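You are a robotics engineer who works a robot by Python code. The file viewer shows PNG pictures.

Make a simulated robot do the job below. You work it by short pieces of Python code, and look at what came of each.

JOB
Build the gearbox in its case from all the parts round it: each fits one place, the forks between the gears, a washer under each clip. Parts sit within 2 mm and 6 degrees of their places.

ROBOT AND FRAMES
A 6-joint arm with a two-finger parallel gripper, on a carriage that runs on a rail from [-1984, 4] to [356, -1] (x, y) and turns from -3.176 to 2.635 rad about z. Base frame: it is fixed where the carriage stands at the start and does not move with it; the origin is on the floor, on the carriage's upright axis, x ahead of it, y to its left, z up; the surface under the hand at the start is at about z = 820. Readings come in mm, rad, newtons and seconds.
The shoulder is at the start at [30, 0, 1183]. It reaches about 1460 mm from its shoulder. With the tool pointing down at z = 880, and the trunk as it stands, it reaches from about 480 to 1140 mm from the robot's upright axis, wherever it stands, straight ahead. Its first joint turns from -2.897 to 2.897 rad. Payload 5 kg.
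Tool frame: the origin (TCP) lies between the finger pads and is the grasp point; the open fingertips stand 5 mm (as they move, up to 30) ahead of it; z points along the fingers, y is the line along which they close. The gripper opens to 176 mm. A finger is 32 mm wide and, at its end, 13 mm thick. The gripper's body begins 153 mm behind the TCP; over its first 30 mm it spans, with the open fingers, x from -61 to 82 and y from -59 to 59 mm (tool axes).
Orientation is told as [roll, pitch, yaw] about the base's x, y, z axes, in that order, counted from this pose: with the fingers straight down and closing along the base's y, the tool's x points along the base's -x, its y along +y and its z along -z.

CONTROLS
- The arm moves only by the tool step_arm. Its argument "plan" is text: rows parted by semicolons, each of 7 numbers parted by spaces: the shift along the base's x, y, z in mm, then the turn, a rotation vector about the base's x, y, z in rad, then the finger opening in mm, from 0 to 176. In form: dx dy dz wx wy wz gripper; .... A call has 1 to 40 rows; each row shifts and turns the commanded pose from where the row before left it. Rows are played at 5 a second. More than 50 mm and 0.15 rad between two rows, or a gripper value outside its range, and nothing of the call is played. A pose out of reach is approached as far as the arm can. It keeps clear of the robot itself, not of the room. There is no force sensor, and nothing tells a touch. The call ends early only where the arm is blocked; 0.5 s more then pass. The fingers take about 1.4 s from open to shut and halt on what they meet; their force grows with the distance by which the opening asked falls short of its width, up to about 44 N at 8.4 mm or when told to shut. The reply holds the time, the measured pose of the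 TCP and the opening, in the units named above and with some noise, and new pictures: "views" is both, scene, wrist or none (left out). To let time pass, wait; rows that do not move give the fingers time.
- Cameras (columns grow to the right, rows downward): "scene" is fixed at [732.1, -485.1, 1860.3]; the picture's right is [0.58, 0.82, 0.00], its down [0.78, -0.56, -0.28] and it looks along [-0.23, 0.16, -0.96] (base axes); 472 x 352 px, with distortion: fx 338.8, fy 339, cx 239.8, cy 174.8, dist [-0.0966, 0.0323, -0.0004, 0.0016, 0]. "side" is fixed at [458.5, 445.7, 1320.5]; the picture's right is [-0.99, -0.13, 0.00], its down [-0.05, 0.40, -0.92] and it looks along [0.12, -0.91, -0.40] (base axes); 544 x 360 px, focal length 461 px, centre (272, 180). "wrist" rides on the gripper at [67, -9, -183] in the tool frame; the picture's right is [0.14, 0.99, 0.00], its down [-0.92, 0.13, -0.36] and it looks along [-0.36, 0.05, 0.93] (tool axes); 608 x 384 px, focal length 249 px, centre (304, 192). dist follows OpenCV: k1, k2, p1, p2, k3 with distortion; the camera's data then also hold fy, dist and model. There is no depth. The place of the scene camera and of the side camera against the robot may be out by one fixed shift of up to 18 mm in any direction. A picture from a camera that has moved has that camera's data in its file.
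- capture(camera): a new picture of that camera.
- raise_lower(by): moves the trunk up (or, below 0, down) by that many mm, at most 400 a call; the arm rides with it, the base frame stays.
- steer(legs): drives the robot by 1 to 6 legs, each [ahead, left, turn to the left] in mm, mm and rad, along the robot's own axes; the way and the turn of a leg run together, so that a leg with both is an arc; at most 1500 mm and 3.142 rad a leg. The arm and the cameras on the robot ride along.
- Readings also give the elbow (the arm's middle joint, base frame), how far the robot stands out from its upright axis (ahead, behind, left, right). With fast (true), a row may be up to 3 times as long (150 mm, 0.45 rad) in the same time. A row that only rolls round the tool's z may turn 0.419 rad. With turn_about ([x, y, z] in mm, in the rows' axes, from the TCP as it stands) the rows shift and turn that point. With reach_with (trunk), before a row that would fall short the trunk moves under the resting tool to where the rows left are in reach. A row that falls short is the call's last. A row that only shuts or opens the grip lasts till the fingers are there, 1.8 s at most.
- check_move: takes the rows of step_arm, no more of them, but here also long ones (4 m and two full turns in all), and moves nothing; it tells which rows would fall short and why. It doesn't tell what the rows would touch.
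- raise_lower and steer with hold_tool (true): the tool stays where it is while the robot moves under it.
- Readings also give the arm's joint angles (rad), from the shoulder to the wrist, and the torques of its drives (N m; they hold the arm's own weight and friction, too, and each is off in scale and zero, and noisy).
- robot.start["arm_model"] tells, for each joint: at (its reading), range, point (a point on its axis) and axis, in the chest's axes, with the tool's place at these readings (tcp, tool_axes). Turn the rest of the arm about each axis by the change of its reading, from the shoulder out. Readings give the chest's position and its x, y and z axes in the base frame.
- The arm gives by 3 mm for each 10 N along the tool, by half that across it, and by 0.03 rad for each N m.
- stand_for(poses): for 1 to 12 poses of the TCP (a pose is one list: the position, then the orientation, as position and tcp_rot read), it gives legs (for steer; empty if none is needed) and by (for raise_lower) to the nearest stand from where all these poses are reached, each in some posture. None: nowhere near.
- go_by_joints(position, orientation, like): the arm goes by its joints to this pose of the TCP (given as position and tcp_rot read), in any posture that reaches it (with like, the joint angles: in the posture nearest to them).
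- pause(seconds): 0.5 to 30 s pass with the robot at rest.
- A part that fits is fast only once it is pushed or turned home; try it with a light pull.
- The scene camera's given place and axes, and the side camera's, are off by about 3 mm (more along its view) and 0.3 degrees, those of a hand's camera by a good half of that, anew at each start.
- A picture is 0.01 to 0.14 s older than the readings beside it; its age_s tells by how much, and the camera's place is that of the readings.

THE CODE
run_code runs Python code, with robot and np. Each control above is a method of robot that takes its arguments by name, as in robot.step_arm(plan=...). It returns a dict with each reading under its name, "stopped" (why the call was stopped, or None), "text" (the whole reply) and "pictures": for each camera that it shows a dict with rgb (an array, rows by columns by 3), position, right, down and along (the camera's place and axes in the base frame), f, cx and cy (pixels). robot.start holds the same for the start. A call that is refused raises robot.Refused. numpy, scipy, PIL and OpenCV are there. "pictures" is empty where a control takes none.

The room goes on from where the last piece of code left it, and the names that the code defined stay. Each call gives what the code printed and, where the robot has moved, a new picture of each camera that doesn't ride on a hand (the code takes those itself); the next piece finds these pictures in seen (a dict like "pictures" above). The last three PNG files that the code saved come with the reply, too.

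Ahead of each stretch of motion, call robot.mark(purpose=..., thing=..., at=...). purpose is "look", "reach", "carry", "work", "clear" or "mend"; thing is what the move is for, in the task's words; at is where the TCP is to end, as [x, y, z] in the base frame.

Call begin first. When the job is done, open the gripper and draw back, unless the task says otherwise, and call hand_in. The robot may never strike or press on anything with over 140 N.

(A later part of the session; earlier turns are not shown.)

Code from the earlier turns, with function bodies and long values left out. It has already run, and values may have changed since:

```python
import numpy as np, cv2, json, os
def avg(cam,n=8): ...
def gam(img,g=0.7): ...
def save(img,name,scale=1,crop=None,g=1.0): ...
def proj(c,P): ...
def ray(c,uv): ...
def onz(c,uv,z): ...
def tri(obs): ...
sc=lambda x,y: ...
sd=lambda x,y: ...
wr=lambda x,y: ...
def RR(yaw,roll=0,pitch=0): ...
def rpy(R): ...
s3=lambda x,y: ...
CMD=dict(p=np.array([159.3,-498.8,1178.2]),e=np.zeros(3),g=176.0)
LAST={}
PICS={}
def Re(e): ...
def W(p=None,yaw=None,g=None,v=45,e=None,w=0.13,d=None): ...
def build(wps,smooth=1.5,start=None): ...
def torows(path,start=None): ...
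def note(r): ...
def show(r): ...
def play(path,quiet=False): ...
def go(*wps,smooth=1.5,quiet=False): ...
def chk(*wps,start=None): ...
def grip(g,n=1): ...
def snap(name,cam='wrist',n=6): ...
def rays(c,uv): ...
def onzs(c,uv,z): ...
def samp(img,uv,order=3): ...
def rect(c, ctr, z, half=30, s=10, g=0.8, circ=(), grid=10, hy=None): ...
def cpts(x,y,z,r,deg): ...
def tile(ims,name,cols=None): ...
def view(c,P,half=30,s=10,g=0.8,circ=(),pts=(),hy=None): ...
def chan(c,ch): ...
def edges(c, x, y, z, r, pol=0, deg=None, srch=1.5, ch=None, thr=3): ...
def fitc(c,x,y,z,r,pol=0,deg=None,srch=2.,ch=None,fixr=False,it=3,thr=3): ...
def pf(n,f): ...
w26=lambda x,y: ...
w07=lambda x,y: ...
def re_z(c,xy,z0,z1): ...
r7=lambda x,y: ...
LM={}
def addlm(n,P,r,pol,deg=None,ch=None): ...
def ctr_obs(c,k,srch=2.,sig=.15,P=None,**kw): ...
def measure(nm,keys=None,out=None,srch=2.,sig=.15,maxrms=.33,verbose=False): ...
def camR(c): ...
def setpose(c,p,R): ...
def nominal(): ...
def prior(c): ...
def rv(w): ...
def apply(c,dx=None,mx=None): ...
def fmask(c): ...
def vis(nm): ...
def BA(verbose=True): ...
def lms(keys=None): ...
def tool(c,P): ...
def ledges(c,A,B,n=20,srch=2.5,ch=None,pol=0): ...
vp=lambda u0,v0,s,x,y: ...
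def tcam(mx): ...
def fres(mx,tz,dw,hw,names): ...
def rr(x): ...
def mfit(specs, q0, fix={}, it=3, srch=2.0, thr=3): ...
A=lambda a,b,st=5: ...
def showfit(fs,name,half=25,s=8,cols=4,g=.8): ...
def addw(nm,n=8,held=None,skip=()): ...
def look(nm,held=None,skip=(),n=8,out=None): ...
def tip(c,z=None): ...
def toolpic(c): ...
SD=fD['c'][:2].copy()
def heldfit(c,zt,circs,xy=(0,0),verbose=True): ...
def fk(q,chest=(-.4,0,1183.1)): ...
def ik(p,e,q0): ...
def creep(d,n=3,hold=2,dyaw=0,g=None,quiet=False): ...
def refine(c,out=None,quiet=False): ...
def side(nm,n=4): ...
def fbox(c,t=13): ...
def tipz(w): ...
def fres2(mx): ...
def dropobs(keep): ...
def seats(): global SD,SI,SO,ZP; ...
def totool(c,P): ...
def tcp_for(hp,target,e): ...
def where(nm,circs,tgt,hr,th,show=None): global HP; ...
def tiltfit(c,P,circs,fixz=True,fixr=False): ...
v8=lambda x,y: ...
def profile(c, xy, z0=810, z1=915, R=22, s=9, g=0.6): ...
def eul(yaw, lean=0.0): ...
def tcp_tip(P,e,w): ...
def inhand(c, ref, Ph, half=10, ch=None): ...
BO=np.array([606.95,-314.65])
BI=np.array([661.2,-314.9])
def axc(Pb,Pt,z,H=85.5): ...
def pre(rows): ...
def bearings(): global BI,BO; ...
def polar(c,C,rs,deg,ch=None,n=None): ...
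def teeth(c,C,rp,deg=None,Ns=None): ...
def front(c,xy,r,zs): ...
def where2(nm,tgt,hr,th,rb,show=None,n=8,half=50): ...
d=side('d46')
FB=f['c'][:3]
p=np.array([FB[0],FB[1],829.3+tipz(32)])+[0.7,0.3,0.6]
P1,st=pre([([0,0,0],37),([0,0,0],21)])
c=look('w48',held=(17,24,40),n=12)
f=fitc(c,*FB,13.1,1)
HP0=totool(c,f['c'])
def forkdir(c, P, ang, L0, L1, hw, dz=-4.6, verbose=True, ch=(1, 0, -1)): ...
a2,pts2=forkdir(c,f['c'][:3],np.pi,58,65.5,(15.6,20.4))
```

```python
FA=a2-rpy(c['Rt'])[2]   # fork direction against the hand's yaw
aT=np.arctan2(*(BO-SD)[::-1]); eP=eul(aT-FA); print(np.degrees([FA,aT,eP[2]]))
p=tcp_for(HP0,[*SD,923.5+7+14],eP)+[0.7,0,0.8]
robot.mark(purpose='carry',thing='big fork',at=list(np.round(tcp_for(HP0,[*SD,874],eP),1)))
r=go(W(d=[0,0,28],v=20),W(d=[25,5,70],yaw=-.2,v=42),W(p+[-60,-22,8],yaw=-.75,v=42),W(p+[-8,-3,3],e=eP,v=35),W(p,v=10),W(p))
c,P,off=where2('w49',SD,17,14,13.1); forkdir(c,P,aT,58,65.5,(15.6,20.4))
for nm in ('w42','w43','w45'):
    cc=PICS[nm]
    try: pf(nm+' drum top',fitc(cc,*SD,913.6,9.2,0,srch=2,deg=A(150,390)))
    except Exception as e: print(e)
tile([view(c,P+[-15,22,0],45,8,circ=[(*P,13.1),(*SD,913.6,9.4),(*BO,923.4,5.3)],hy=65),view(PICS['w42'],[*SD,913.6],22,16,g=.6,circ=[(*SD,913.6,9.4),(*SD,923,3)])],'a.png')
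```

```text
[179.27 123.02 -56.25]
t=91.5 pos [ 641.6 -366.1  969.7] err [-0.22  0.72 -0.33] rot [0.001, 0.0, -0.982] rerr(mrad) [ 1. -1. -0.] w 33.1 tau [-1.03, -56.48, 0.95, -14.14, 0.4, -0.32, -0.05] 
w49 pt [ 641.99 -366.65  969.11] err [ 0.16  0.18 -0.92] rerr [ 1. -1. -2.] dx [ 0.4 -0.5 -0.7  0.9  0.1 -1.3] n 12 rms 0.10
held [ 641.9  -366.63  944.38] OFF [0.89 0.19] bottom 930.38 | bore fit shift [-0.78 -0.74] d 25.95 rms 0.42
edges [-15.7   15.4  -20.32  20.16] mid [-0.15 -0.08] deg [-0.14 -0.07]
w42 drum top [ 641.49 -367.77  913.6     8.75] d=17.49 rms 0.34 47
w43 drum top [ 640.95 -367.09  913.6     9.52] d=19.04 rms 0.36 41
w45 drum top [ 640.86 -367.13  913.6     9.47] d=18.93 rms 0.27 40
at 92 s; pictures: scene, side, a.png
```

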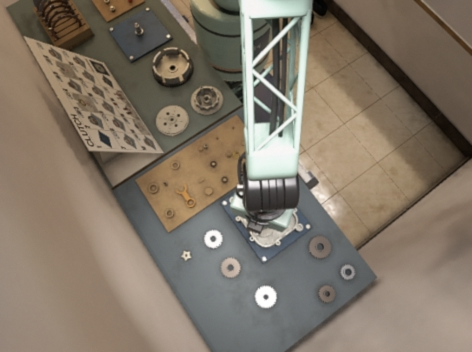

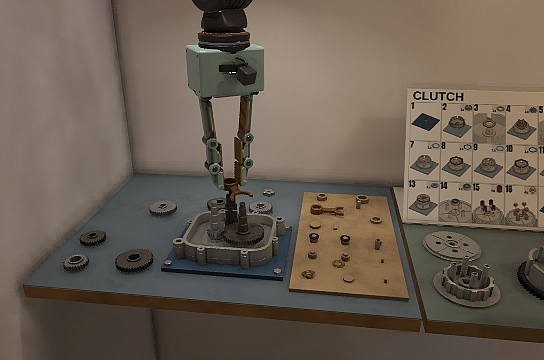

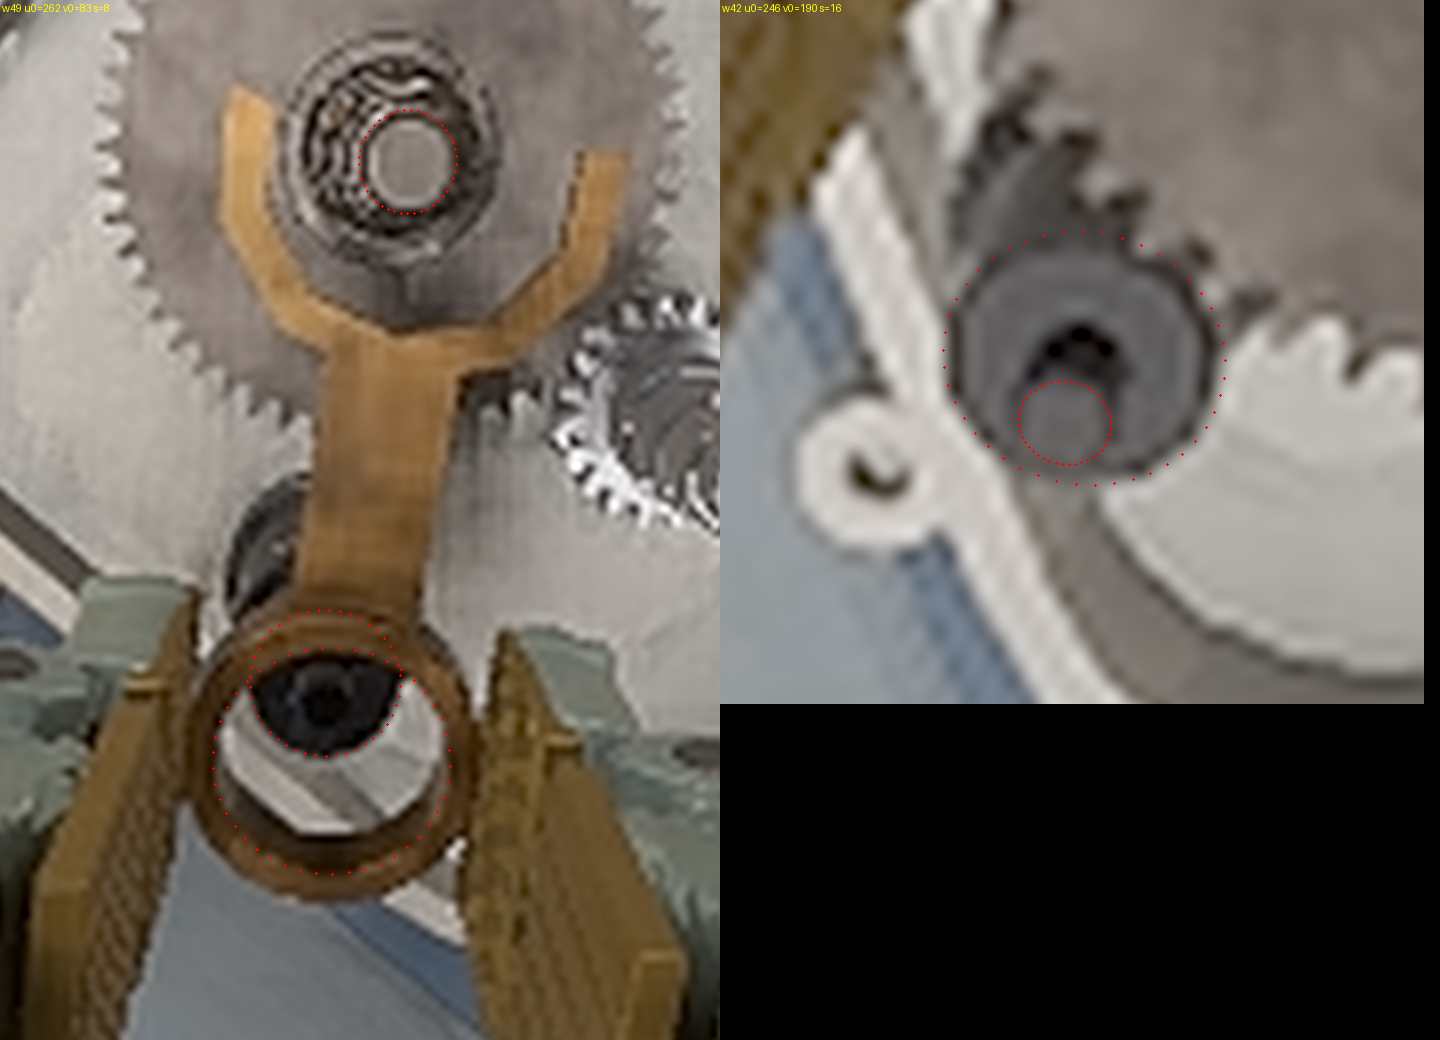

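```python
DT=np.array([640.9,-367.05])
r=go(W(d=[-0.3,-0.3,-14],v=11),W(d=[0,0,-20.5],v=11),W(d=[0,0,0]))
c,P,off=where2('w50',DT,17,14,13.1); a,_=forkdir(c,P,aT,58,65.5,(15.6,20.4)); print('jaw centre off',P[:2]+62.3*np.array([np.cos(a),np.sin(a)])-BO)
```

```text
t=92.9 pos [ 641.8 -367.3  933.8] err [ 0.28 -0.18 -1.73] rot [0.001, 0.0, -0.982] rerr(mrad) [ 1. -1. -0.] w 33.1 tau [0.51, -58.19, 1.8, -13.27, 0.1, -0.21, -0.02] 
w50 pt [ 641.49 -367.9   933.87] err [-0.03 -0.77 -1.66] rerr [ 2.  0. -1.] dx [ 0.6 -0.7  0.1  1.7  0.3 -0.5] n 12 rms 0.10
held [ 641.37 -367.85  909.14] OFF [ 0.47 -0.8 ] bottom 895.14 | bore fit shift [ 0.07 -0.33] d 26.64 rms 0.37
edges [-15.6   15.42 -20.3   20.24] mid [-0.09 -0.03] deg [-0.08 -0.03]
jaw centre off [ 0.38 -0.95]
at 93 s; pictures: scene, side
```

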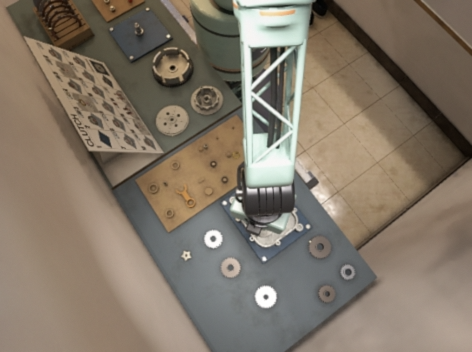

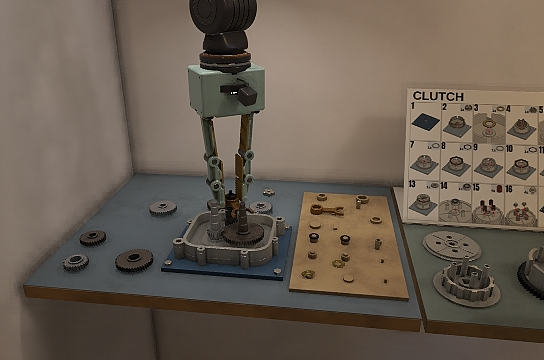

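```python
r=creep([-0.3,0.5,-10],5,0)
c,P,off=where2('w51',DT,17,14,13.1)
if c['err'][2]<1.5:
    r=go(W(d=[0,0,-22],v=8),smooth=1)
    c,P,off=where2('w52',DT,17,14,13.1); a,_=forkdir(c,P,aT,58,65.5,(15.6,20.4)); print('jaw centre off',P[:2]+62.3*np.array([np.cos(a),np.sin(a)])-BO)
    view(c,P+[-15,22,0],45,8,circ=[(*P,13.1),(*BO,866.7,14.8)],hy=65).save('a.png')
```

```text
t=94.3 pos [ 640.2 -366.7  926.1] err [-1.02 -0.08  0.57] rot [0.001, 0.002, -0.982] rerr(mrad) [ 2.  0. -0.] w 33.1 tau [0.76, -58.05, 0.58, -12.37, 0.45, -0.27, -0.27] 
w51 pt [ 640.13 -368.11  924.72] err [-1.1  -1.49 -0.8 ] rerr [ 3. -1. -1.] dx [ 0.2 -1.  -0.6  1.3 -1.  -0.4] n 12 rms 0.08
held [ 640.05 -368.04  899.99] OFF [-0.85 -0.99] bottom 885.99 | bore fit shift [ 0.3  -0.62] d 27.04 rms 0.42
t=95.5 pos [ 640.1 -367.1  904.1] err [-1.12 -0.48  0.57] rot [0.001, 0.0, -0.982] rerr(mrad) [ 1. -1. -0.] w 33.1 tau [2.58, -58.07, 1.26, -12.04, -0.06, -0.06, 0.05] 
w52 pt [ 640.36 -367.61  903.19] err [-0.86 -0.99 -0.34] rerr [ 2. -2. -1.] dx [-0.8  0.  -1.   1.4  0.8 -0.6] n 12 rms 0.08
held [ 640.29 -367.57  878.46] OFF [-0.61 -0.52] bottom 864.46 | bore fit shift [-0.72 -0.12] d 26.25 rms 0.45
edges [-15.46  15.42 -20.34  20.22] mid [-0.02 -0.06] deg [-0.02 -0.06]
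jaw centre off [-0.72 -0.67]
at 95 s; pictures: scene, side, a.png
```

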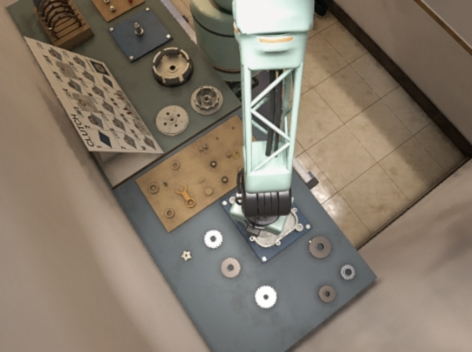

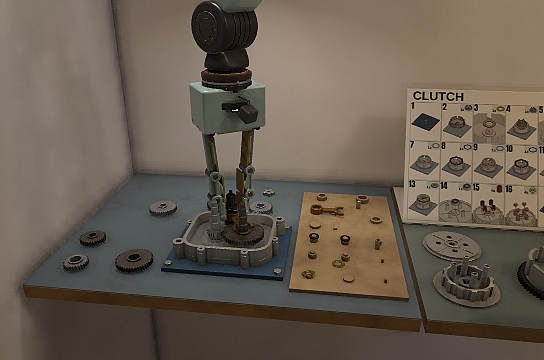

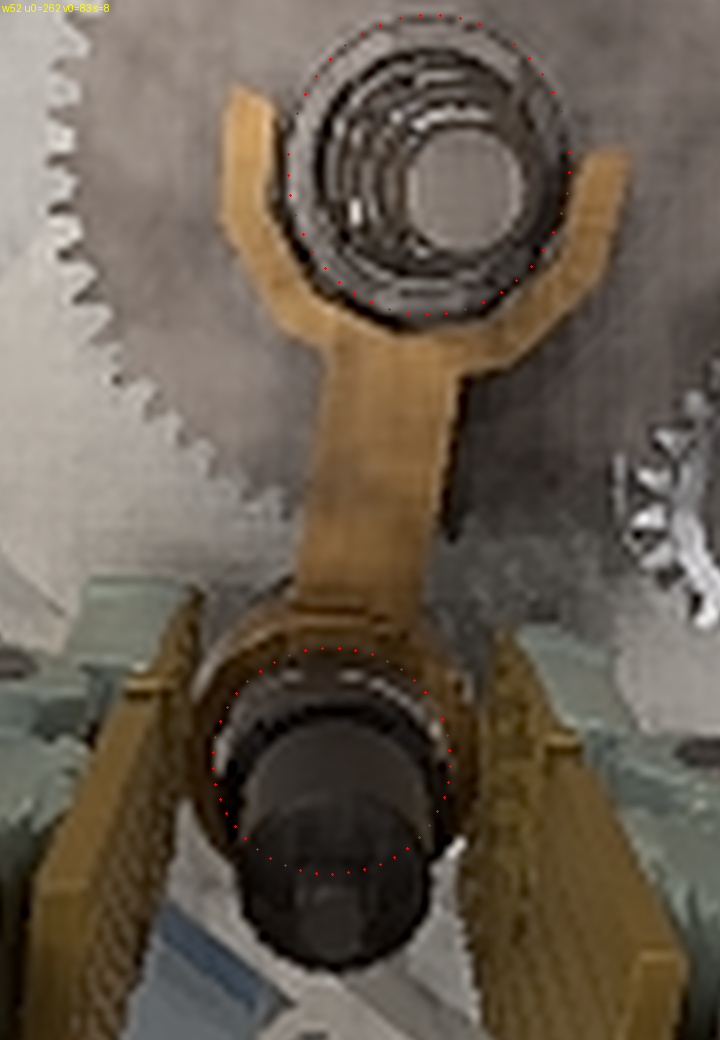

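```python
P1,st=pre([([.4,.4,-.5],21),([.5,.5,-1.5],21),([.5,.5,-3.2],21),([.5,.5,-5],21),([.5,.5,-6.5],21),([.5,.5,-7.2],21),([.5,.5,-7.2],21)]); play(P1)
c,P,off=where2('w53',DT,17,14,13.1); a,_=forkdir(c,P,aT,58,65.5,(15.6,20.4)); print('jaw centre off',P[:2]+62.3*np.array([np.cos(a),np.sin(a)])-BO)
d=side('d53')
tile([view(c,P+[-15,22,0],45,8,circ=[(*P,13.1),(*BO,866.7,14.8)],hy=65),view(d,[*BO,868],30,16,g=.6)],'a.png')
```

```text
t=97.0 pos [ 641.  -366.9  899.6] err [-0.72 -0.78  3.27] rot [-0.001, 0.0, -0.982] rerr(mrad) [-1.  1. -0.] w 33.1 tau [1.39, -52.87, 1.78, -10.82, 0.3, -0.68, -0.04] 
w53 pt [ 640.88 -367.63  899.13] err [-0.84 -1.5   2.8 ] rerr [ 0.  0. -1.] dx [-0.1 -0.2 -0.3  1.2  0.2 -0.7] n 12 rms 0.09
held [ 640.77 -367.62  874.4 ] OFF [-0.13 -0.57] bottom 860.40 | bore fit shift [-0.09 -0.76] d 27.26 rms 0.42
edges [-15.46  15.4  -20.4   20.18] mid [-0.03 -0.11] deg [-0.03 -0.1 ]
jaw centre off [-0.21 -0.71]
at 97 s; pictures: scene, side, a.png
```

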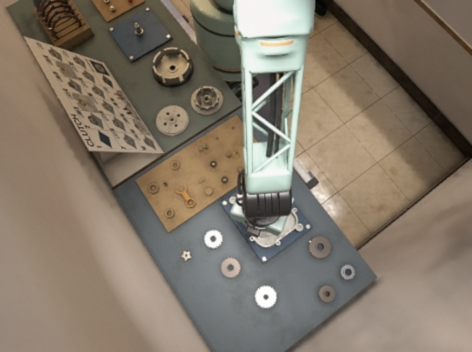

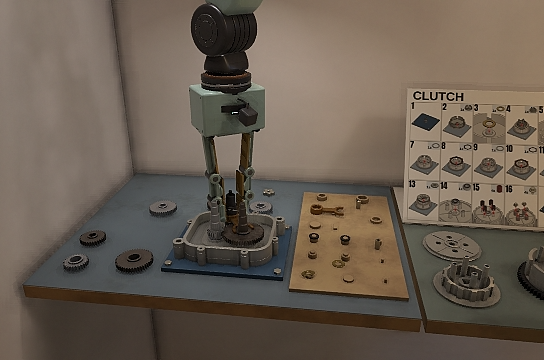

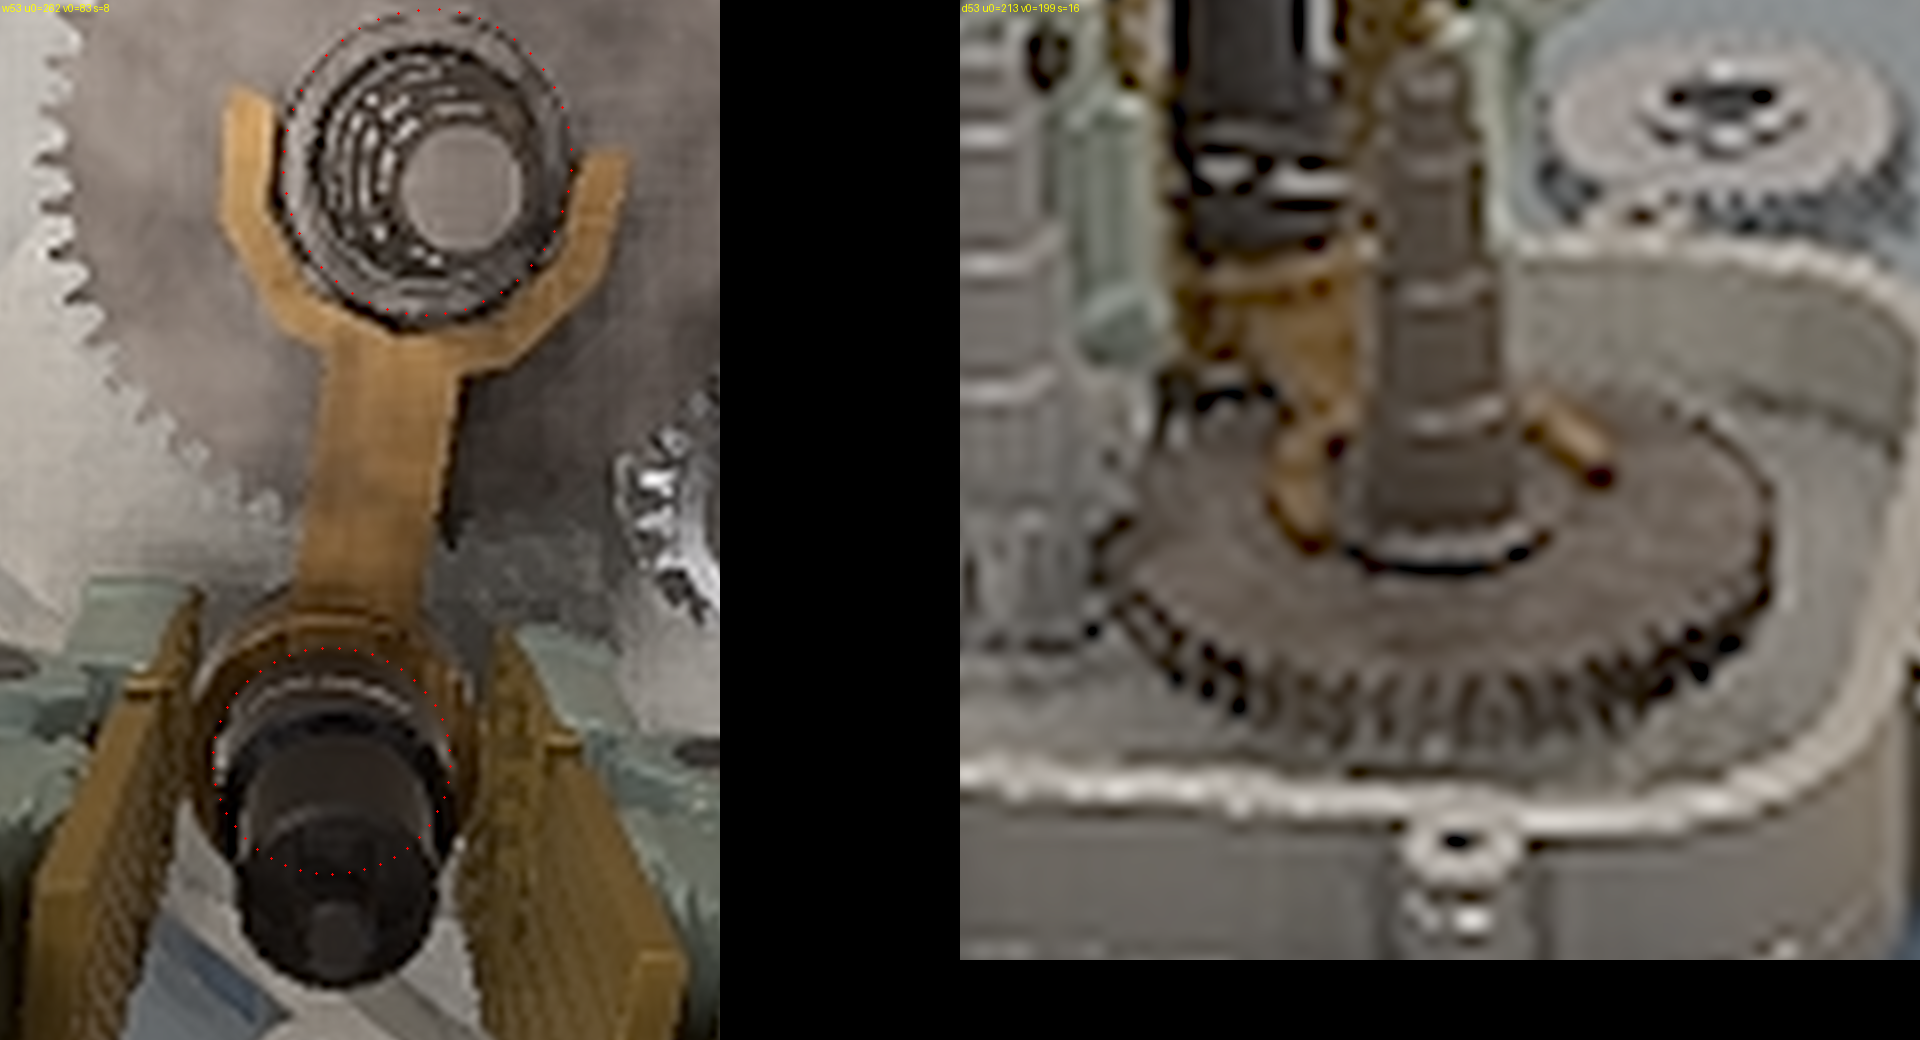

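```python
print('wall foot',onz(PICS['w39'],w26(1290,238),0),onz(PICS['w39'],w26(1575,141),0),onz(PICS['w3'],w26(1390,578),0),onz(PICS['w3'],w26(1100,545),0))
G3=LM['g3']['P'].copy(); G3=onz(PICS['w39'],proj(PICS['w39'],G3)[0],830.9); print(G3)
robot.mark(purpose='clear',thing='big fork',at=[642,-366,965])
P1,st=pre([([0,0.4,2.6],21),([0,0.4,3],34),([0,0.4,3.5],42)])
play(np.r_[P1,build([W(d=[0,0,30],v=20),W(d=[0,0,37],v=30)],.8,st)],True)
eI=eul(np.radians(30),.05); pH=tcp_tip([*G3[:2],852],eI,56)
robot.mark(purpose='reach',thing='smallest grey gear',at=list(np.round(pH-[0,0,30],1)))
r=go(W([740,-320,968],yaw=-.4,v=42,g=50),W(pH+[-25,-10,40],e=eul(np.radians(24),.05),g=56,v=42),W(pH,e=eI,v=22),W(pH))
c=look('w54',n=10); print('tip',tip(c)); d=side('d54')
f=fitc(c,*G3,10.5,1); pf('g3',f); G3=f['c'][:3]; print(teeth(c,[*G3[:2],828.3],20.8,None,np.array([28])))
save(c['rgbf'],'a.png',2.4,(0,0,608,330),0.8)
view(d,[630,-330,875],45,11,g=.65).save('b.png')
```

```text
wall foot [989.71 395.43   0.  ] [989.61 805.3    0.  ] [975.06 986.58   0.  ] [983.02 424.36   0.  ]
[ 907.43 -230.24  830.9 ]
t=102.9 pos [ 904.4 -233.4  882.5] err [-1.58 -2.32 -2.82] rot [-0.001, -0.051, 0.526] rerr(mrad) [-0. -1.  2.] w 71.7 tau [0.87, -72.05, 1.14, -17.0, 0.43, -0.34, 0.09] 
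w54 pt [ 904.9  -232.69  882.89] err [-1.09 -1.61 -2.44] rerr [-0. -3.  2.] dx [ 0.6  0.9 -0.1  0.4 -0.4 -0.6] n 2 rms 0.22
tip [ 906.4  -231.86  850.13]
g3 [ 907.68 -230.55  830.9    10.49] d=20.98 rms 0.19 72
(28, 7.043879860699217, 0.23599852409167757)
at 103 s; pictures: scene, side, a.png, b.png
```

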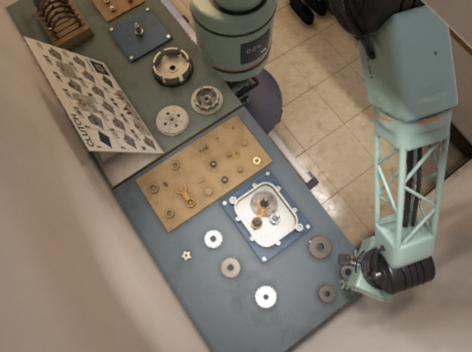

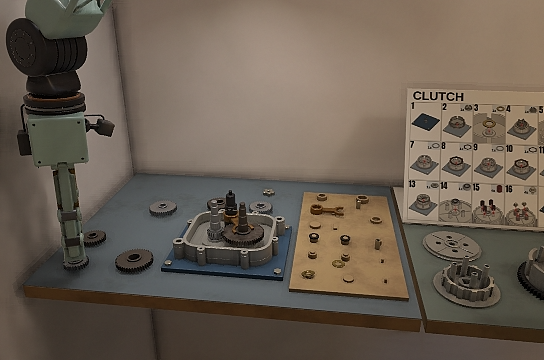

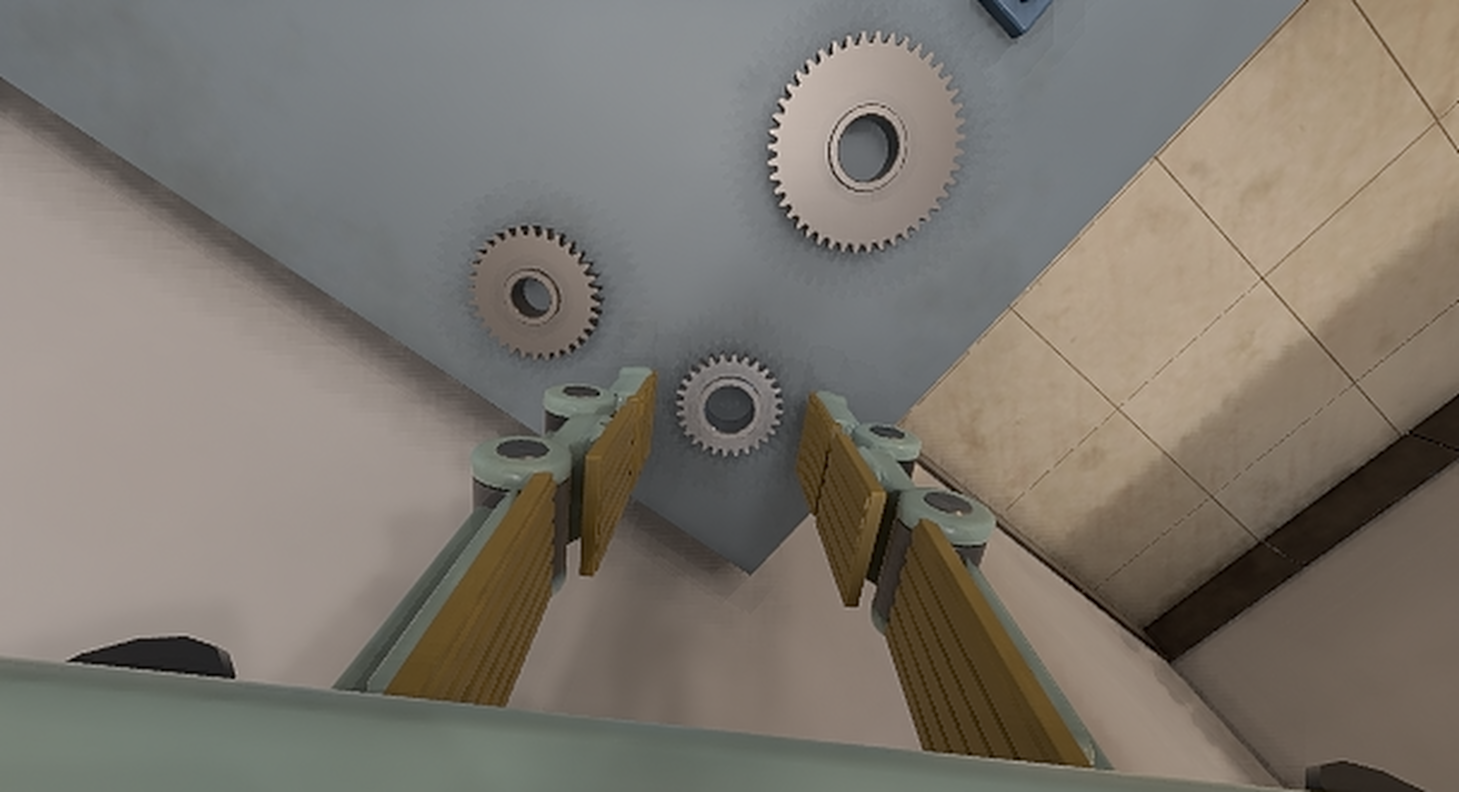

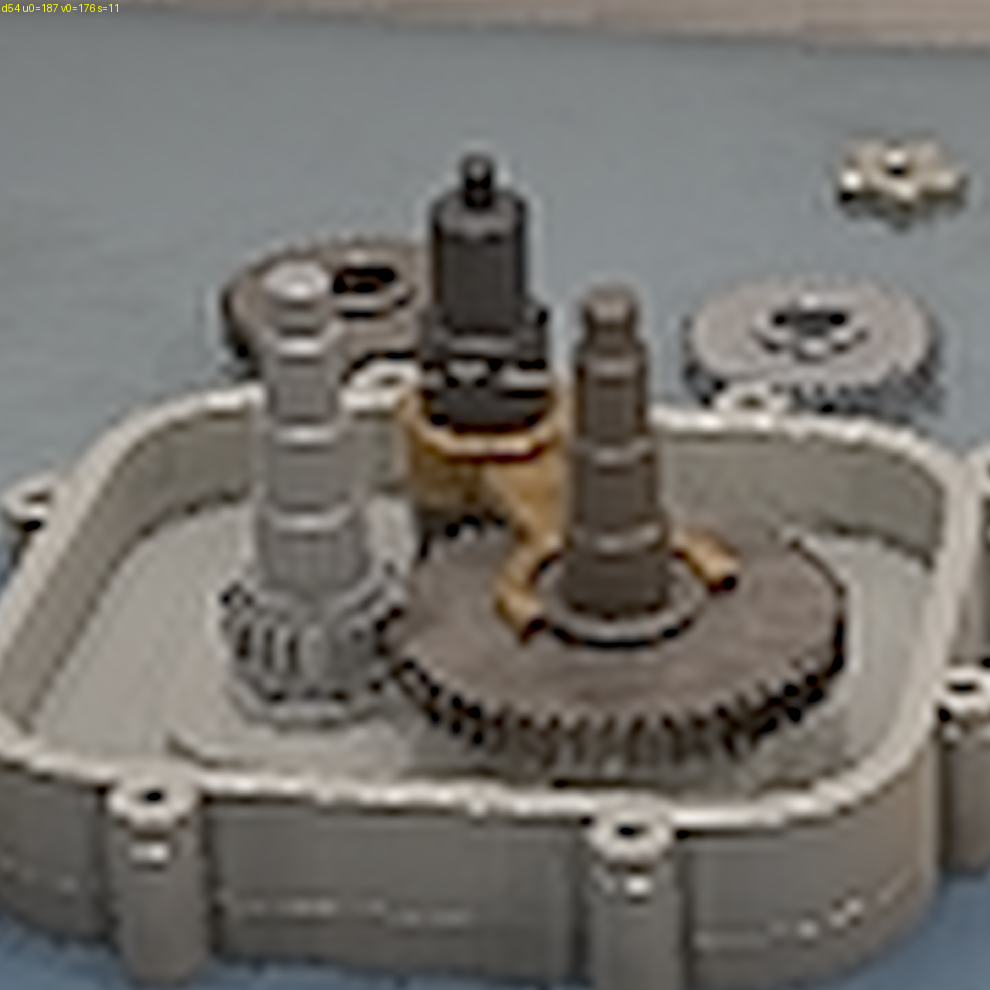

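```python
def qgrip(g,g0):
    g=np.array(g,float); out=g.copy(); cur=g0; n=len(g)
    for i in range(n):
        if abs(g[i]-cur)>=3.3:
            v=g[i]; j=i
            while j+1<n and abs(g[j+1]-v)<3.3: j+=1
            if j==n-1 and abs(g[-1]-cur)>=3.3: v=g[-1]
            cur=v
        out[i]=cur
    return out
def play(path,quiet=False):
    path=np.array(path,float); path[:,6]=np.round(qgrip(path[:,6],CMD['g']),2)
    for i in range(0,len(path),40):
        seg=path[i:i+40]
        r=robot.step_arm(plan='; '.join(torows(seg)))
        CMD.update(p=seg[-1,:3].copy(),e=seg[-1,3:6].copy(),g=float(seg[-1,6])); note(r)
        if r['stopped']:
            print(r['text']); show(r); raise RuntimeError('stopped: '+str(r['stopped']))
    if not quiet: show(r)
    return r
print(qgrip([42,44,47,50,53,55,55.7,56,56],42))
addlm('g4',onz(c,np.array([(534+.5)/2.4-.5,(297+.5)/2.4-.5]),830.9),7.5,1); c['w']=56; print(measure('w54',['g2','g3','g4'],maxrms=.45)); LM['g4']['sd']=np.array([.5,.5,.5]); print(LM['g4']['P'])
p=tcp_tip([*G3[:2],822.3],eI,41)+[0.3,0.3,1.0]
r=go(W(p,v=10),W(p))
c=look('w55'); f=fitc(c,*G3,10.5,1); pf('g3',f); print('tip',tip(c),totool(c,f['c']))
```

```text
[42. 42. 47. 47. 56. 56. 56. 56. 56.]
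['g2', 'g3', 'g4']
[ 917.99 -316.98  830.9 ]
t=104.4 pos [ 904.2 -232.9  856.7] err [-2.34 -1.82  0.18] rot [-0.001, -0.051, 0.526] rerr(mrad) [-0. -1.  2.] w 56.4 tau [0.08, -70.8, 0.49, -16.15, 0.49, -0.45, 0.0] 
w55 pt [ 904.11 -231.85  856.47] err [-2.43 -0.77 -0.05] rerr [ 1. -1.  1.] dx [-0.1  1.2 -0.3  0.6  0.1 -0.2] n 2 rms 0.43
g3 [ 906.82 -229.76  830.9    10.47] d=20.94 rms 0.17 72
tip [ 905.59 -230.98  823.15] [-2.07  0.44 25.71]
at 104 s; pictures: scene, side
```

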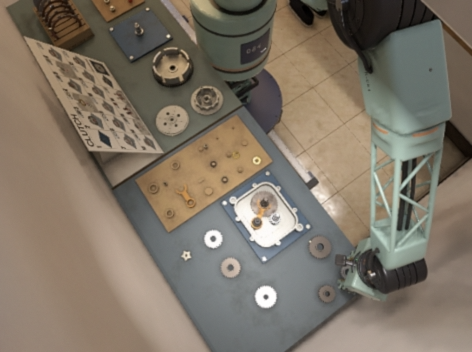

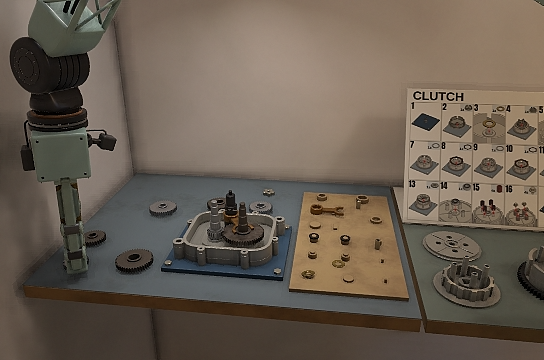

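```python
def take(key,nm,w,rb,N,hr):
    global HP0,PH
    P1,st=pre([([0,0,0],w+5),([0,0,0],w-11)]); play(P1 if CMD['g']>w+9 else P1[1:])
    LM[key]['alive']=False
    c=look(nm,held=(hr,24,40)); f=fitc(c,*LM[key]['P'][:2],830.9,rb,1); pf(key,f); HP0=totool(c,f['c'])
    ph=teeth(c,[*f['c'][:2],828.3],.75*N-.3,None,np.array([N])); PH=ph[1]-np.degrees(rpy(c['Rt'])[2]); print('HP0',HP0,'phase',ph)
    assert w-1.5<LAST['width']<w+1.5
    return c
LM['g3']['P']=f['c'][:3].copy()
c=take('g3','w56',41,10.5,28,24)
eP=CMD['e'].copy(); p=tcp_for(HP0,[*BI,923.5+7+15.3],eP)+[0.5,0,1]
robot.mark(purpose='carry',thing='smallest grey gear',at=list(np.round(tcp_for(HP0,[*BI,882.5],eP),1)))
r=go(W(d=[0,0,28],v=22),W(d=[-45,-15,70],v=45),W(p+[80,27,7],v=45),W(p+[10,3,3],v=35),W(p,v=10),W(p))
c,P,off=where2('w57',BI,24,15.3,10.5,'a.png',half=40)
```

```text
t=105.3 pos [ 904.9 -232.   856.4] err [-1.64 -0.92 -0.12] rot [-0.001, -0.051, 0.526] rerr(mrad) [-0. -1.  2.] w 40.3 tau [0.06, -72.33, 2.51, -15.72, 0.57, -0.39, -0.09] 
w56 pt [ 904.45 -231.14  855.98] err [-2.08 -0.06 -0.54] rerr [ 2. -1.  2.] dx [-0.4  1.1 -0.3  0.5  0.2 -0.3] n 1 rms 0.02
g3 [ 907.27 -229.49  830.9    10.53] d=21.06 rms 0.14 72
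HP0 [-1.97 -0.01 25.22] phase (28, 7.0450077926196295, 0.19337418390874725)
t=107.8 pos [ 659.  -316.8  969.7] err [ 0.   -0.23 -2.19] rot [-0.001, -0.052, 0.524] rerr(mrad) [ 0. -2.  0.] w 40.3 tau [-0.27, -55.25, 1.38, -14.27, 0.54, -0.44, 0.01] 
w57 pt [ 659.28 -317.84  970.26] err [ 0.28 -1.27 -1.62] rerr [ 1. -4.  2.] dx [-0.2  0.1  0.3  0.2 -1.6  0.3] n 12 rms 0.11
held [ 662.18 -316.2   945.19] OFF [ 0.88 -1.23] bottom 929.89 | bore fit shift [-0.12 -0.27] d 22.02 rms 0.35
at 108 s; pictures: scene, side, a.png
```

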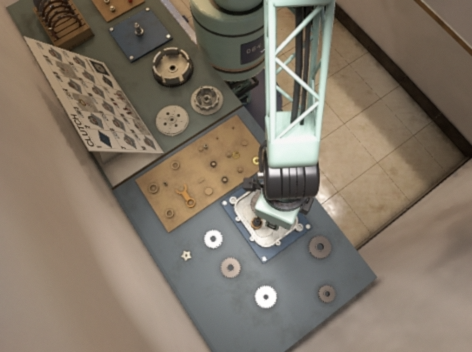

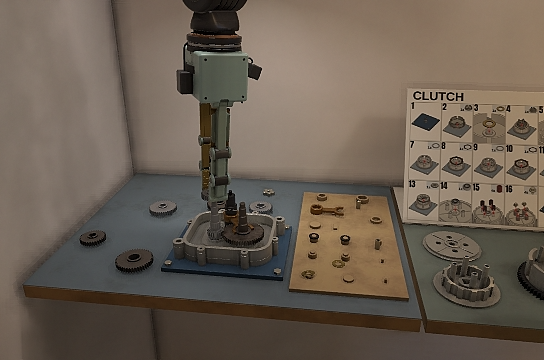

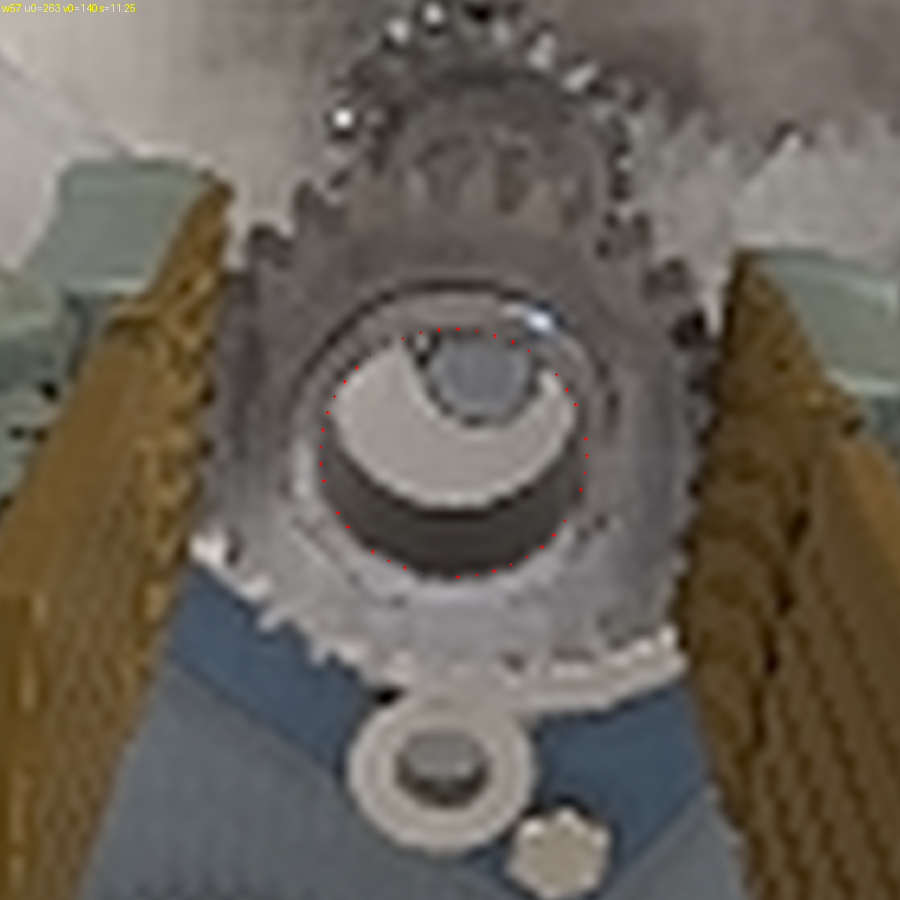

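```python
STEADY=np.array([-.7,-.5])
def corr(c,off,k=.6): return -off+k*(c['err'][:2]-STEADY)
def thread(tag,tgt,hr,rb,zstep,c,P,off,half=40):
    # down to 3 mm over the gear's own step, look, then home with a light press
    dz=(zstep+3.2)-(P[2]-15.3)+(c['err'][2]+.8); dxy=corr(c,off,.7)
    if dz<-3:
        go(W(d=[*dxy,min(-1,dz*.3)],v=10),W(d=[0,0,dz-min(-1,dz*.3)],v=12),W(d=[0,0,0]))
        c,P,off=where2(tag+'a',tgt,hr,15.3,rb)
    if np.hypot(*off)>1.15:
        creep([*corr(c,off),-1],2,2); c,P,off=where2(tag+'b',tgt,hr,15.3,rb)
        if np.hypot(*off)>1.3: print('NOT CENTRED'); return c,P,off
    creep([*corr(c,off,.5),(zstep-5)-(P[2]-15.3)+(c['err'][2]+.8)],5,0); c,P,off=where2(tag+'c',tgt,hr,15.3,rb)
    if c['err'][2]>2.2: print('HELD UP'); return c,P,off
    creep([0,0,(zstep-16-2.5)-(CMD['p'][2]-(c['pt'][2]-P[2])-15.3)],4,1); c,P,off=where2(tag+'d',tgt,hr,15.3,rb,'a.png',half=half)
    return c,P,off
c,P,off=thread('w58',BI,24,10.5,882.7,c,P,off)
```

```text
t=109.3 pos [ 657.5 -316.8  926.9] err [-1.3  -0.92 -0.17] rot [-0.001, -0.052, 0.524] rerr(mrad) [ 0. -2.  0.] w 40.3 tau [-0.15, -58.95, 2.05, -13.07, 0.48, -0.33, 0.02] 
w58a pt [ 656.74 -317.41  926.56] err [-2.07 -1.53 -0.52] rerr [ 1. -4.  2.] dx [-0.4  0.  -0.4 -0.5 -2.   0.2] n 11 rms 0.12
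held [ 659.63 -315.78  901.48] OFF [-1.67 -0.81] bottom 886.18 | bore fit shift [0.28 0.12] d 21.59 rms 0.33
t=110.2 pos [ 659.5 -316.6  926.5] err [-0.15 -0.91  0.43] rot [0.001, -0.05, 0.526] rerr(mrad) [1. 1. 2.] w 40.3 tau [0.02, -56.33, 0.88, -11.78, 0.59, -0.31, 0.14] 
w58b pt [ 658.42 -317.26  925.97] err [-1.23 -1.58 -0.11] rerr [ 0. -1.  2.] dx [-0.3 -0.  -0.2 -0.4 -1.2 -0.2] n 11 rms 0.12
held [ 661.24 -315.65  900.88] OFF [-0.06 -0.68] bottom 885.58 | bore fit shift [0.22 0.13] d 21.67 rms 0.33
t=111.5 pos [ 657.6 -316.1  920.5] err [-1.84 -0.56  1.62] rot [0.001, -0.049, 0.526] rerr(mrad) [0. 1. 2.] w 40.3 tau [0.91, -57.26, 1.21, -11.74, 0.44, -0.49, -0.21] 
w58c pt [ 658.39 -315.72  918.44] err [-1.05 -0.18 -0.44] rerr [-0. -2.  2.] dx [ 0.6  0.7 -1.4 -0.  -2.2 -0.4] n 11 rms 0.10
held [ 661.24 -314.12  893.36] OFF [-0.06  0.85] bottom 878.06 | bore fit shift [0.22 0.06] d 21.62 rms 0.42
t=112.6 pos [ 659.  -316.5  908.2] err [-0.44 -0.96  3.62] rot [0.0, -0.054, 0.524] rerr(mrad) [ 2. -3.  0.] w 40.3 tau [0.55, -52.2, 0.87, -10.74, 0.29, -0.73, 0.02] 
w58d pt [ 658.03 -316.65  907.77] err [-1.41 -1.11  3.19] rerr [ 2. -5.  1.] dx [-0.5 -0.  -0.2 -0.9 -1.8 -0.1] n 11 rms 0.15
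held [ 660.97 -315.    882.7 ] OFF [-0.33 -0.03] bottom 867.40 | bore fit shift [-0.01 -0.24] d 21.80 rms 0.42
at 113 s; pictures: scene, side, a.png
```

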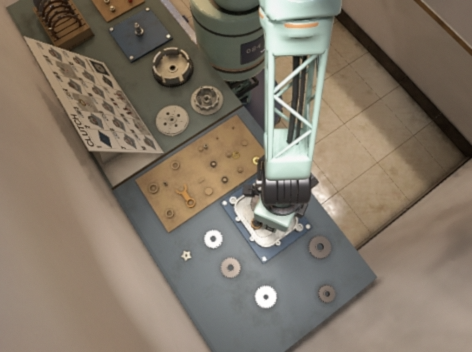

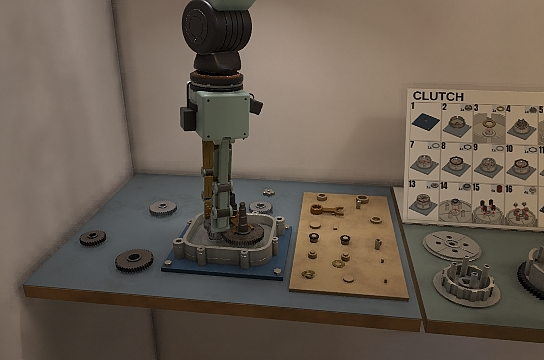

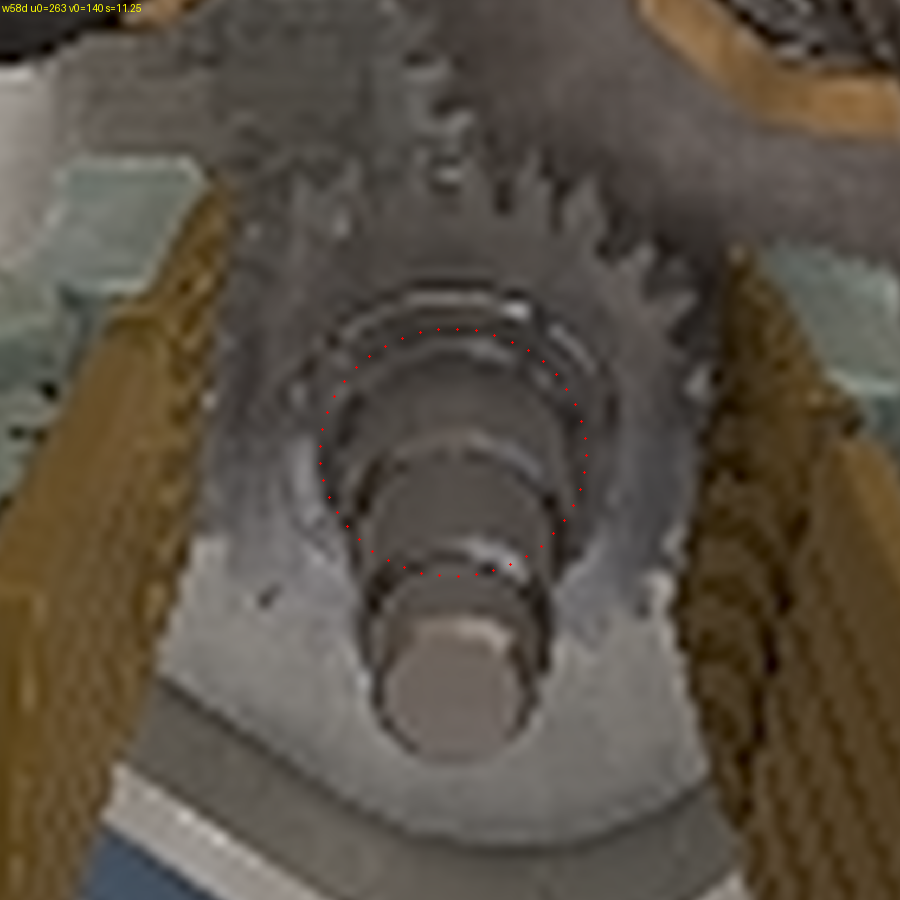

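```python
def leave(thing,w,up,gopen=None):
    c=PICS[list(PICS)[-1]] if PICS[list(PICS)[-1]]['cam']=='wrist' else None
    dz=max(0,LAST['position'][2]-CMD['p'][2]-.3); g0=CMD['g']
    robot.mark(purpose='clear',thing=thing,at=list(np.round(CMD['p']+[0,0,up+dz],1)))
    P1,st=pre([([0,0,dz],g0),([0,0,dz+.3],w+1),([0,0,dz+.8],gopen or w+9)])
    play(np.r_[P1,build([W(d=[0,0,min(up,22)],v=18),W(d=[0,0,up-min(up,22)],v=30)],.8,st)],True)
def meshphase(phI,NI,NO):
    d=(phI-180+180/NI)%(360/NI)-180/NI; return (-d*NI/NO+180/NO)%(360/NO)
def gearat(key,nm,rb,N):
    c=PICS[nm]; f=fitc(c,*LM[key]['P'][:2],830.9,rb,1); pf(key,f); LM[key]['P']=f['c'][:3].copy(); ph=teeth(c,[*f['c'][:2],828.3],.75*N-.3,None,np.array([N])); print(ph); return f['c'][:3],ph[1]
def togear(key,thing,P,w,e,via,nm,rb):
    p=tcp_tip([*P[:2],822.0],e,w)+[0.9,0.5,0.7]
    robot.mark(purpose='reach',thing=thing,at=list(np.round(p,1)))
    go(*via,W(p+[0,0,26],e=e,g=w+14,v=36),W(p,v=10),W(p))
    c=look(nm); f=fitc(c,*P[:2],830.9,rb,1); pf(key,f); LM[key]['P']=f['c'][:3].copy(); h=totool(c,f['c']); print('tip',tip(c),'closed tip z %.1f'%(tool(c,[0,0,tipz(w)])[0][2]),'in hand',h); return c,h
phI=PH+np.degrees(rpy(c['Rt'])[2]); print('g3 phase',phI)
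G2,ph2=gearat('g2','w54',10.6,44); want=meshphase(phI,28,44); dyaw=(want-ph2+180/44)%(360/44)-180/44; print(want,dyaw)
leave('smallest grey gear',41,58)
c,h=togear('g2','second brown gear',G2,65,eul(np.radians(-27-dyaw)),[W([735,-285,962],e=eul(0,.02),g=62,v=40)],'w59',10.6)
```

```text
g3 phase 7.0223495407252265
g2 [ 803.01 -251.48  830.9    10.72] d=21.43 rms 0.12 72
(44, 3.878316456112192, 0.23206926835846575)
7.803959383174858 3.9256429270626656
t=117.3 pos [ 802.8 -252.5  854.3] err [-1.11 -1.52 -1.53] rot [-0.002, 0.001, -0.54] rerr(mrad) [-1.  2. -0.] w 78.3 tau [0.53, -67.66, 1.31, -13.37, 0.41, -0.22, -0.06] 
w59 pt [ 802.24 -252.73  855.29] err [-1.66 -1.76 -0.54] rerr [-2.  2. -1.] dx [-0.1 -0.3  0.1 -0.3 -0.  -0.8] n 5 rms 0.08
g2 [ 802.98 -251.45  830.9    10.58] d=21.17 rms 0.21 72
tip [ 802.18 -252.8   822.93] closed tip z 822.2 in hand [ 0.01  1.54 24.38]
at 117 s; pictures: scene, side
```

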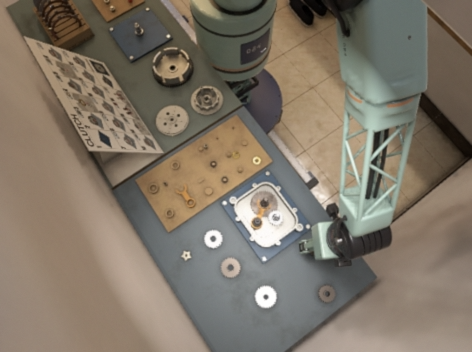

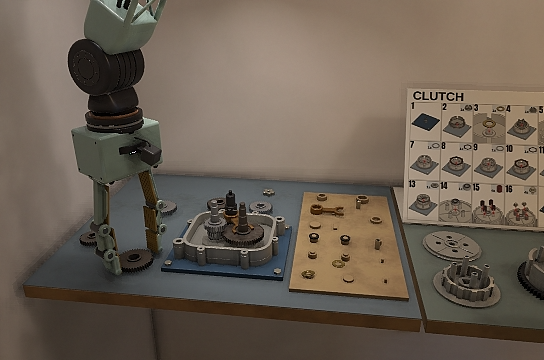

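```python
c=take('g2','w60',65,10.6,44,36)
def carrygear(thing,tgt,e,ztop,nm,hr,rb):
    p=tcp_for(HP0,[*tgt,923.5+6.5+15.3],e)+[0.7,0.5,1.3]; s=CMD['p'].copy(); u=(s-p)[:2]; L=np.linalg.norm(u); u=np.r_[u/L,0]
    robot.mark(purpose='carry',thing=thing,at=list(np.round(tcp_for(HP0,[*tgt,ztop],e),1)))
    go(W(d=[0,0,28],v=22),W(s-u*max(5,min(45,L-150))+[0,0,98],v=45),W(p+u*100+[0,0,7],e=e,v=42),W(p+u*10+[0,0,3],v=35),W(p,v=10),W(p))
    return where2(nm,tgt,hr,15.3,rb)
yaw=want-PH; yaw=yaw+(360/44)*np.round((-27-yaw)/(360/44)); print(yaw)
c,P,off=carrygear('second brown gear',BO,eul(np.radians(yaw)),882.7,'w61',36,10.6)
assert np.hypot(*off)<3
c,P,off=thread('w62',BO,36,10.6,882.7,c,P,off,half=50)
```

```text
t=118.5 pos [ 802.8 -252.4  854.6] err [-1.11 -1.42 -1.23] rot [-0.002, 0.001, -0.54] rerr(mrad) [-1.  2. -0.] w 64.4 tau [-0.18, -65.98, 1.06, -12.73, 0.39, -0.29, -0.11] 
w60 pt [ 802.31 -252.56  855.84] err [-1.6  -1.59  0.01] rerr [-2.  2. -1.] dx [-0.1 -0.3  0.3 -0.1  0.3 -0.7] n 5 rms 0.11
g2 [ 802.35 -252.66  830.9    10.62] d=21.24 rms 0.27 72
HP0 [-0.1   0.   24.94] phase (44, 3.944641328198415, 0.11943786481047726)
-27.11263195069519
t=121.0 pos [ 607.  -314.6  970.8] err [-0.7  -0.51 -0.74] rot [0.001, 0.003, -0.474] rerr(mrad) [ 2.  2. -1.] w 64.4 tau [-0.19, -53.42, 0.82, -12.94, 0.44, -0.63, 0.06] 
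w61 pt [ 607.53 -315.25  971.1 ] err [-0.17 -1.16 -0.43] rerr [ 2. -1. -1.] dx [-0.2 -0.9  0.   0.2 -2.3  0.1] n 11 rms 0.08
held [ 607.64 -315.25  946.17] OFF [ 0.55 -0.62] bottom 930.87 | bore fit shift [-0.11 -0.16] d 21.73 rms 0.34
t=122.6 pos [ 607.8 -315.8  927.5] err [ 0.28 -1.86  0.56] rot [0.002, 0.001, -0.474] rerr(mrad) [ 2. -0. -1.] w 64.4 tau [1.2, -55.81, 1.32, -11.28, 0.34, -0.31, -0.1] 
w62a pt [ 606.76 -315.54  926.45] err [-0.76 -1.6  -0.49] rerr [ 2. -1. -1.] dx [-0.6 -0.2 -0.3  0.5 -1.1 -0.9] n 10 rms 0.09
held [ 606.89 -315.53  901.51] OFF [-0.2  -0.89] bottom 886.21 | bore fit shift [ 0.34 -0.21] d 21.70 rms 0.38
t=123.9 pos [ 606.4 -315.1  919.1] err [-1.29 -1.5   0.36] rot [0.002, 0.003, -0.474] rerr(mrad) [ 3.  2. -1.] w 64.4 tau [-0.77, -57.15, 1.08, -11.77, 0.08, -0.37, -0.06] 
w62c pt [ 607.24 -315.09  917.47] err [-0.45 -1.49 -1.27] rerr [ 2. -1. -1.] dx [ 0.4 -0.1 -0.6  0.1 -1.5 -0.7] n 10 rms 0.09
held [ 607.35 -315.08  892.53] OFF [ 0.26 -0.44] bottom 877.23 | bore fit shift [ 0.31 -0.25] d 21.77 rms 0.38
t=124.9 pos [ 606.  -314.5  908.2] err [-1.69 -0.9   3.76] rot [0.007, 0.0, -0.474] rerr(mrad) [ 6. -3. -1.] w 64.4 tau [1.15, -50.26, 0.94, -7.75, -0.04, -0.76, -0.02] 
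w62d pt [ 607.03 -315.24  907.25] err [-0.66 -1.65  2.81] rerr [ 5. -4. -1.] dx [ 0.4 -0.1 -0.2 -0.2 -1.7 -0.7] n 10 rms 0.10
held [ 607.24 -315.16  882.31] OFF [ 0.14 -0.52] bottom 867.01 | bore fit shift [-0.1  0.4] d 20.60 rms 0.44
at 125 s; pictures: scene, side, a.png
```

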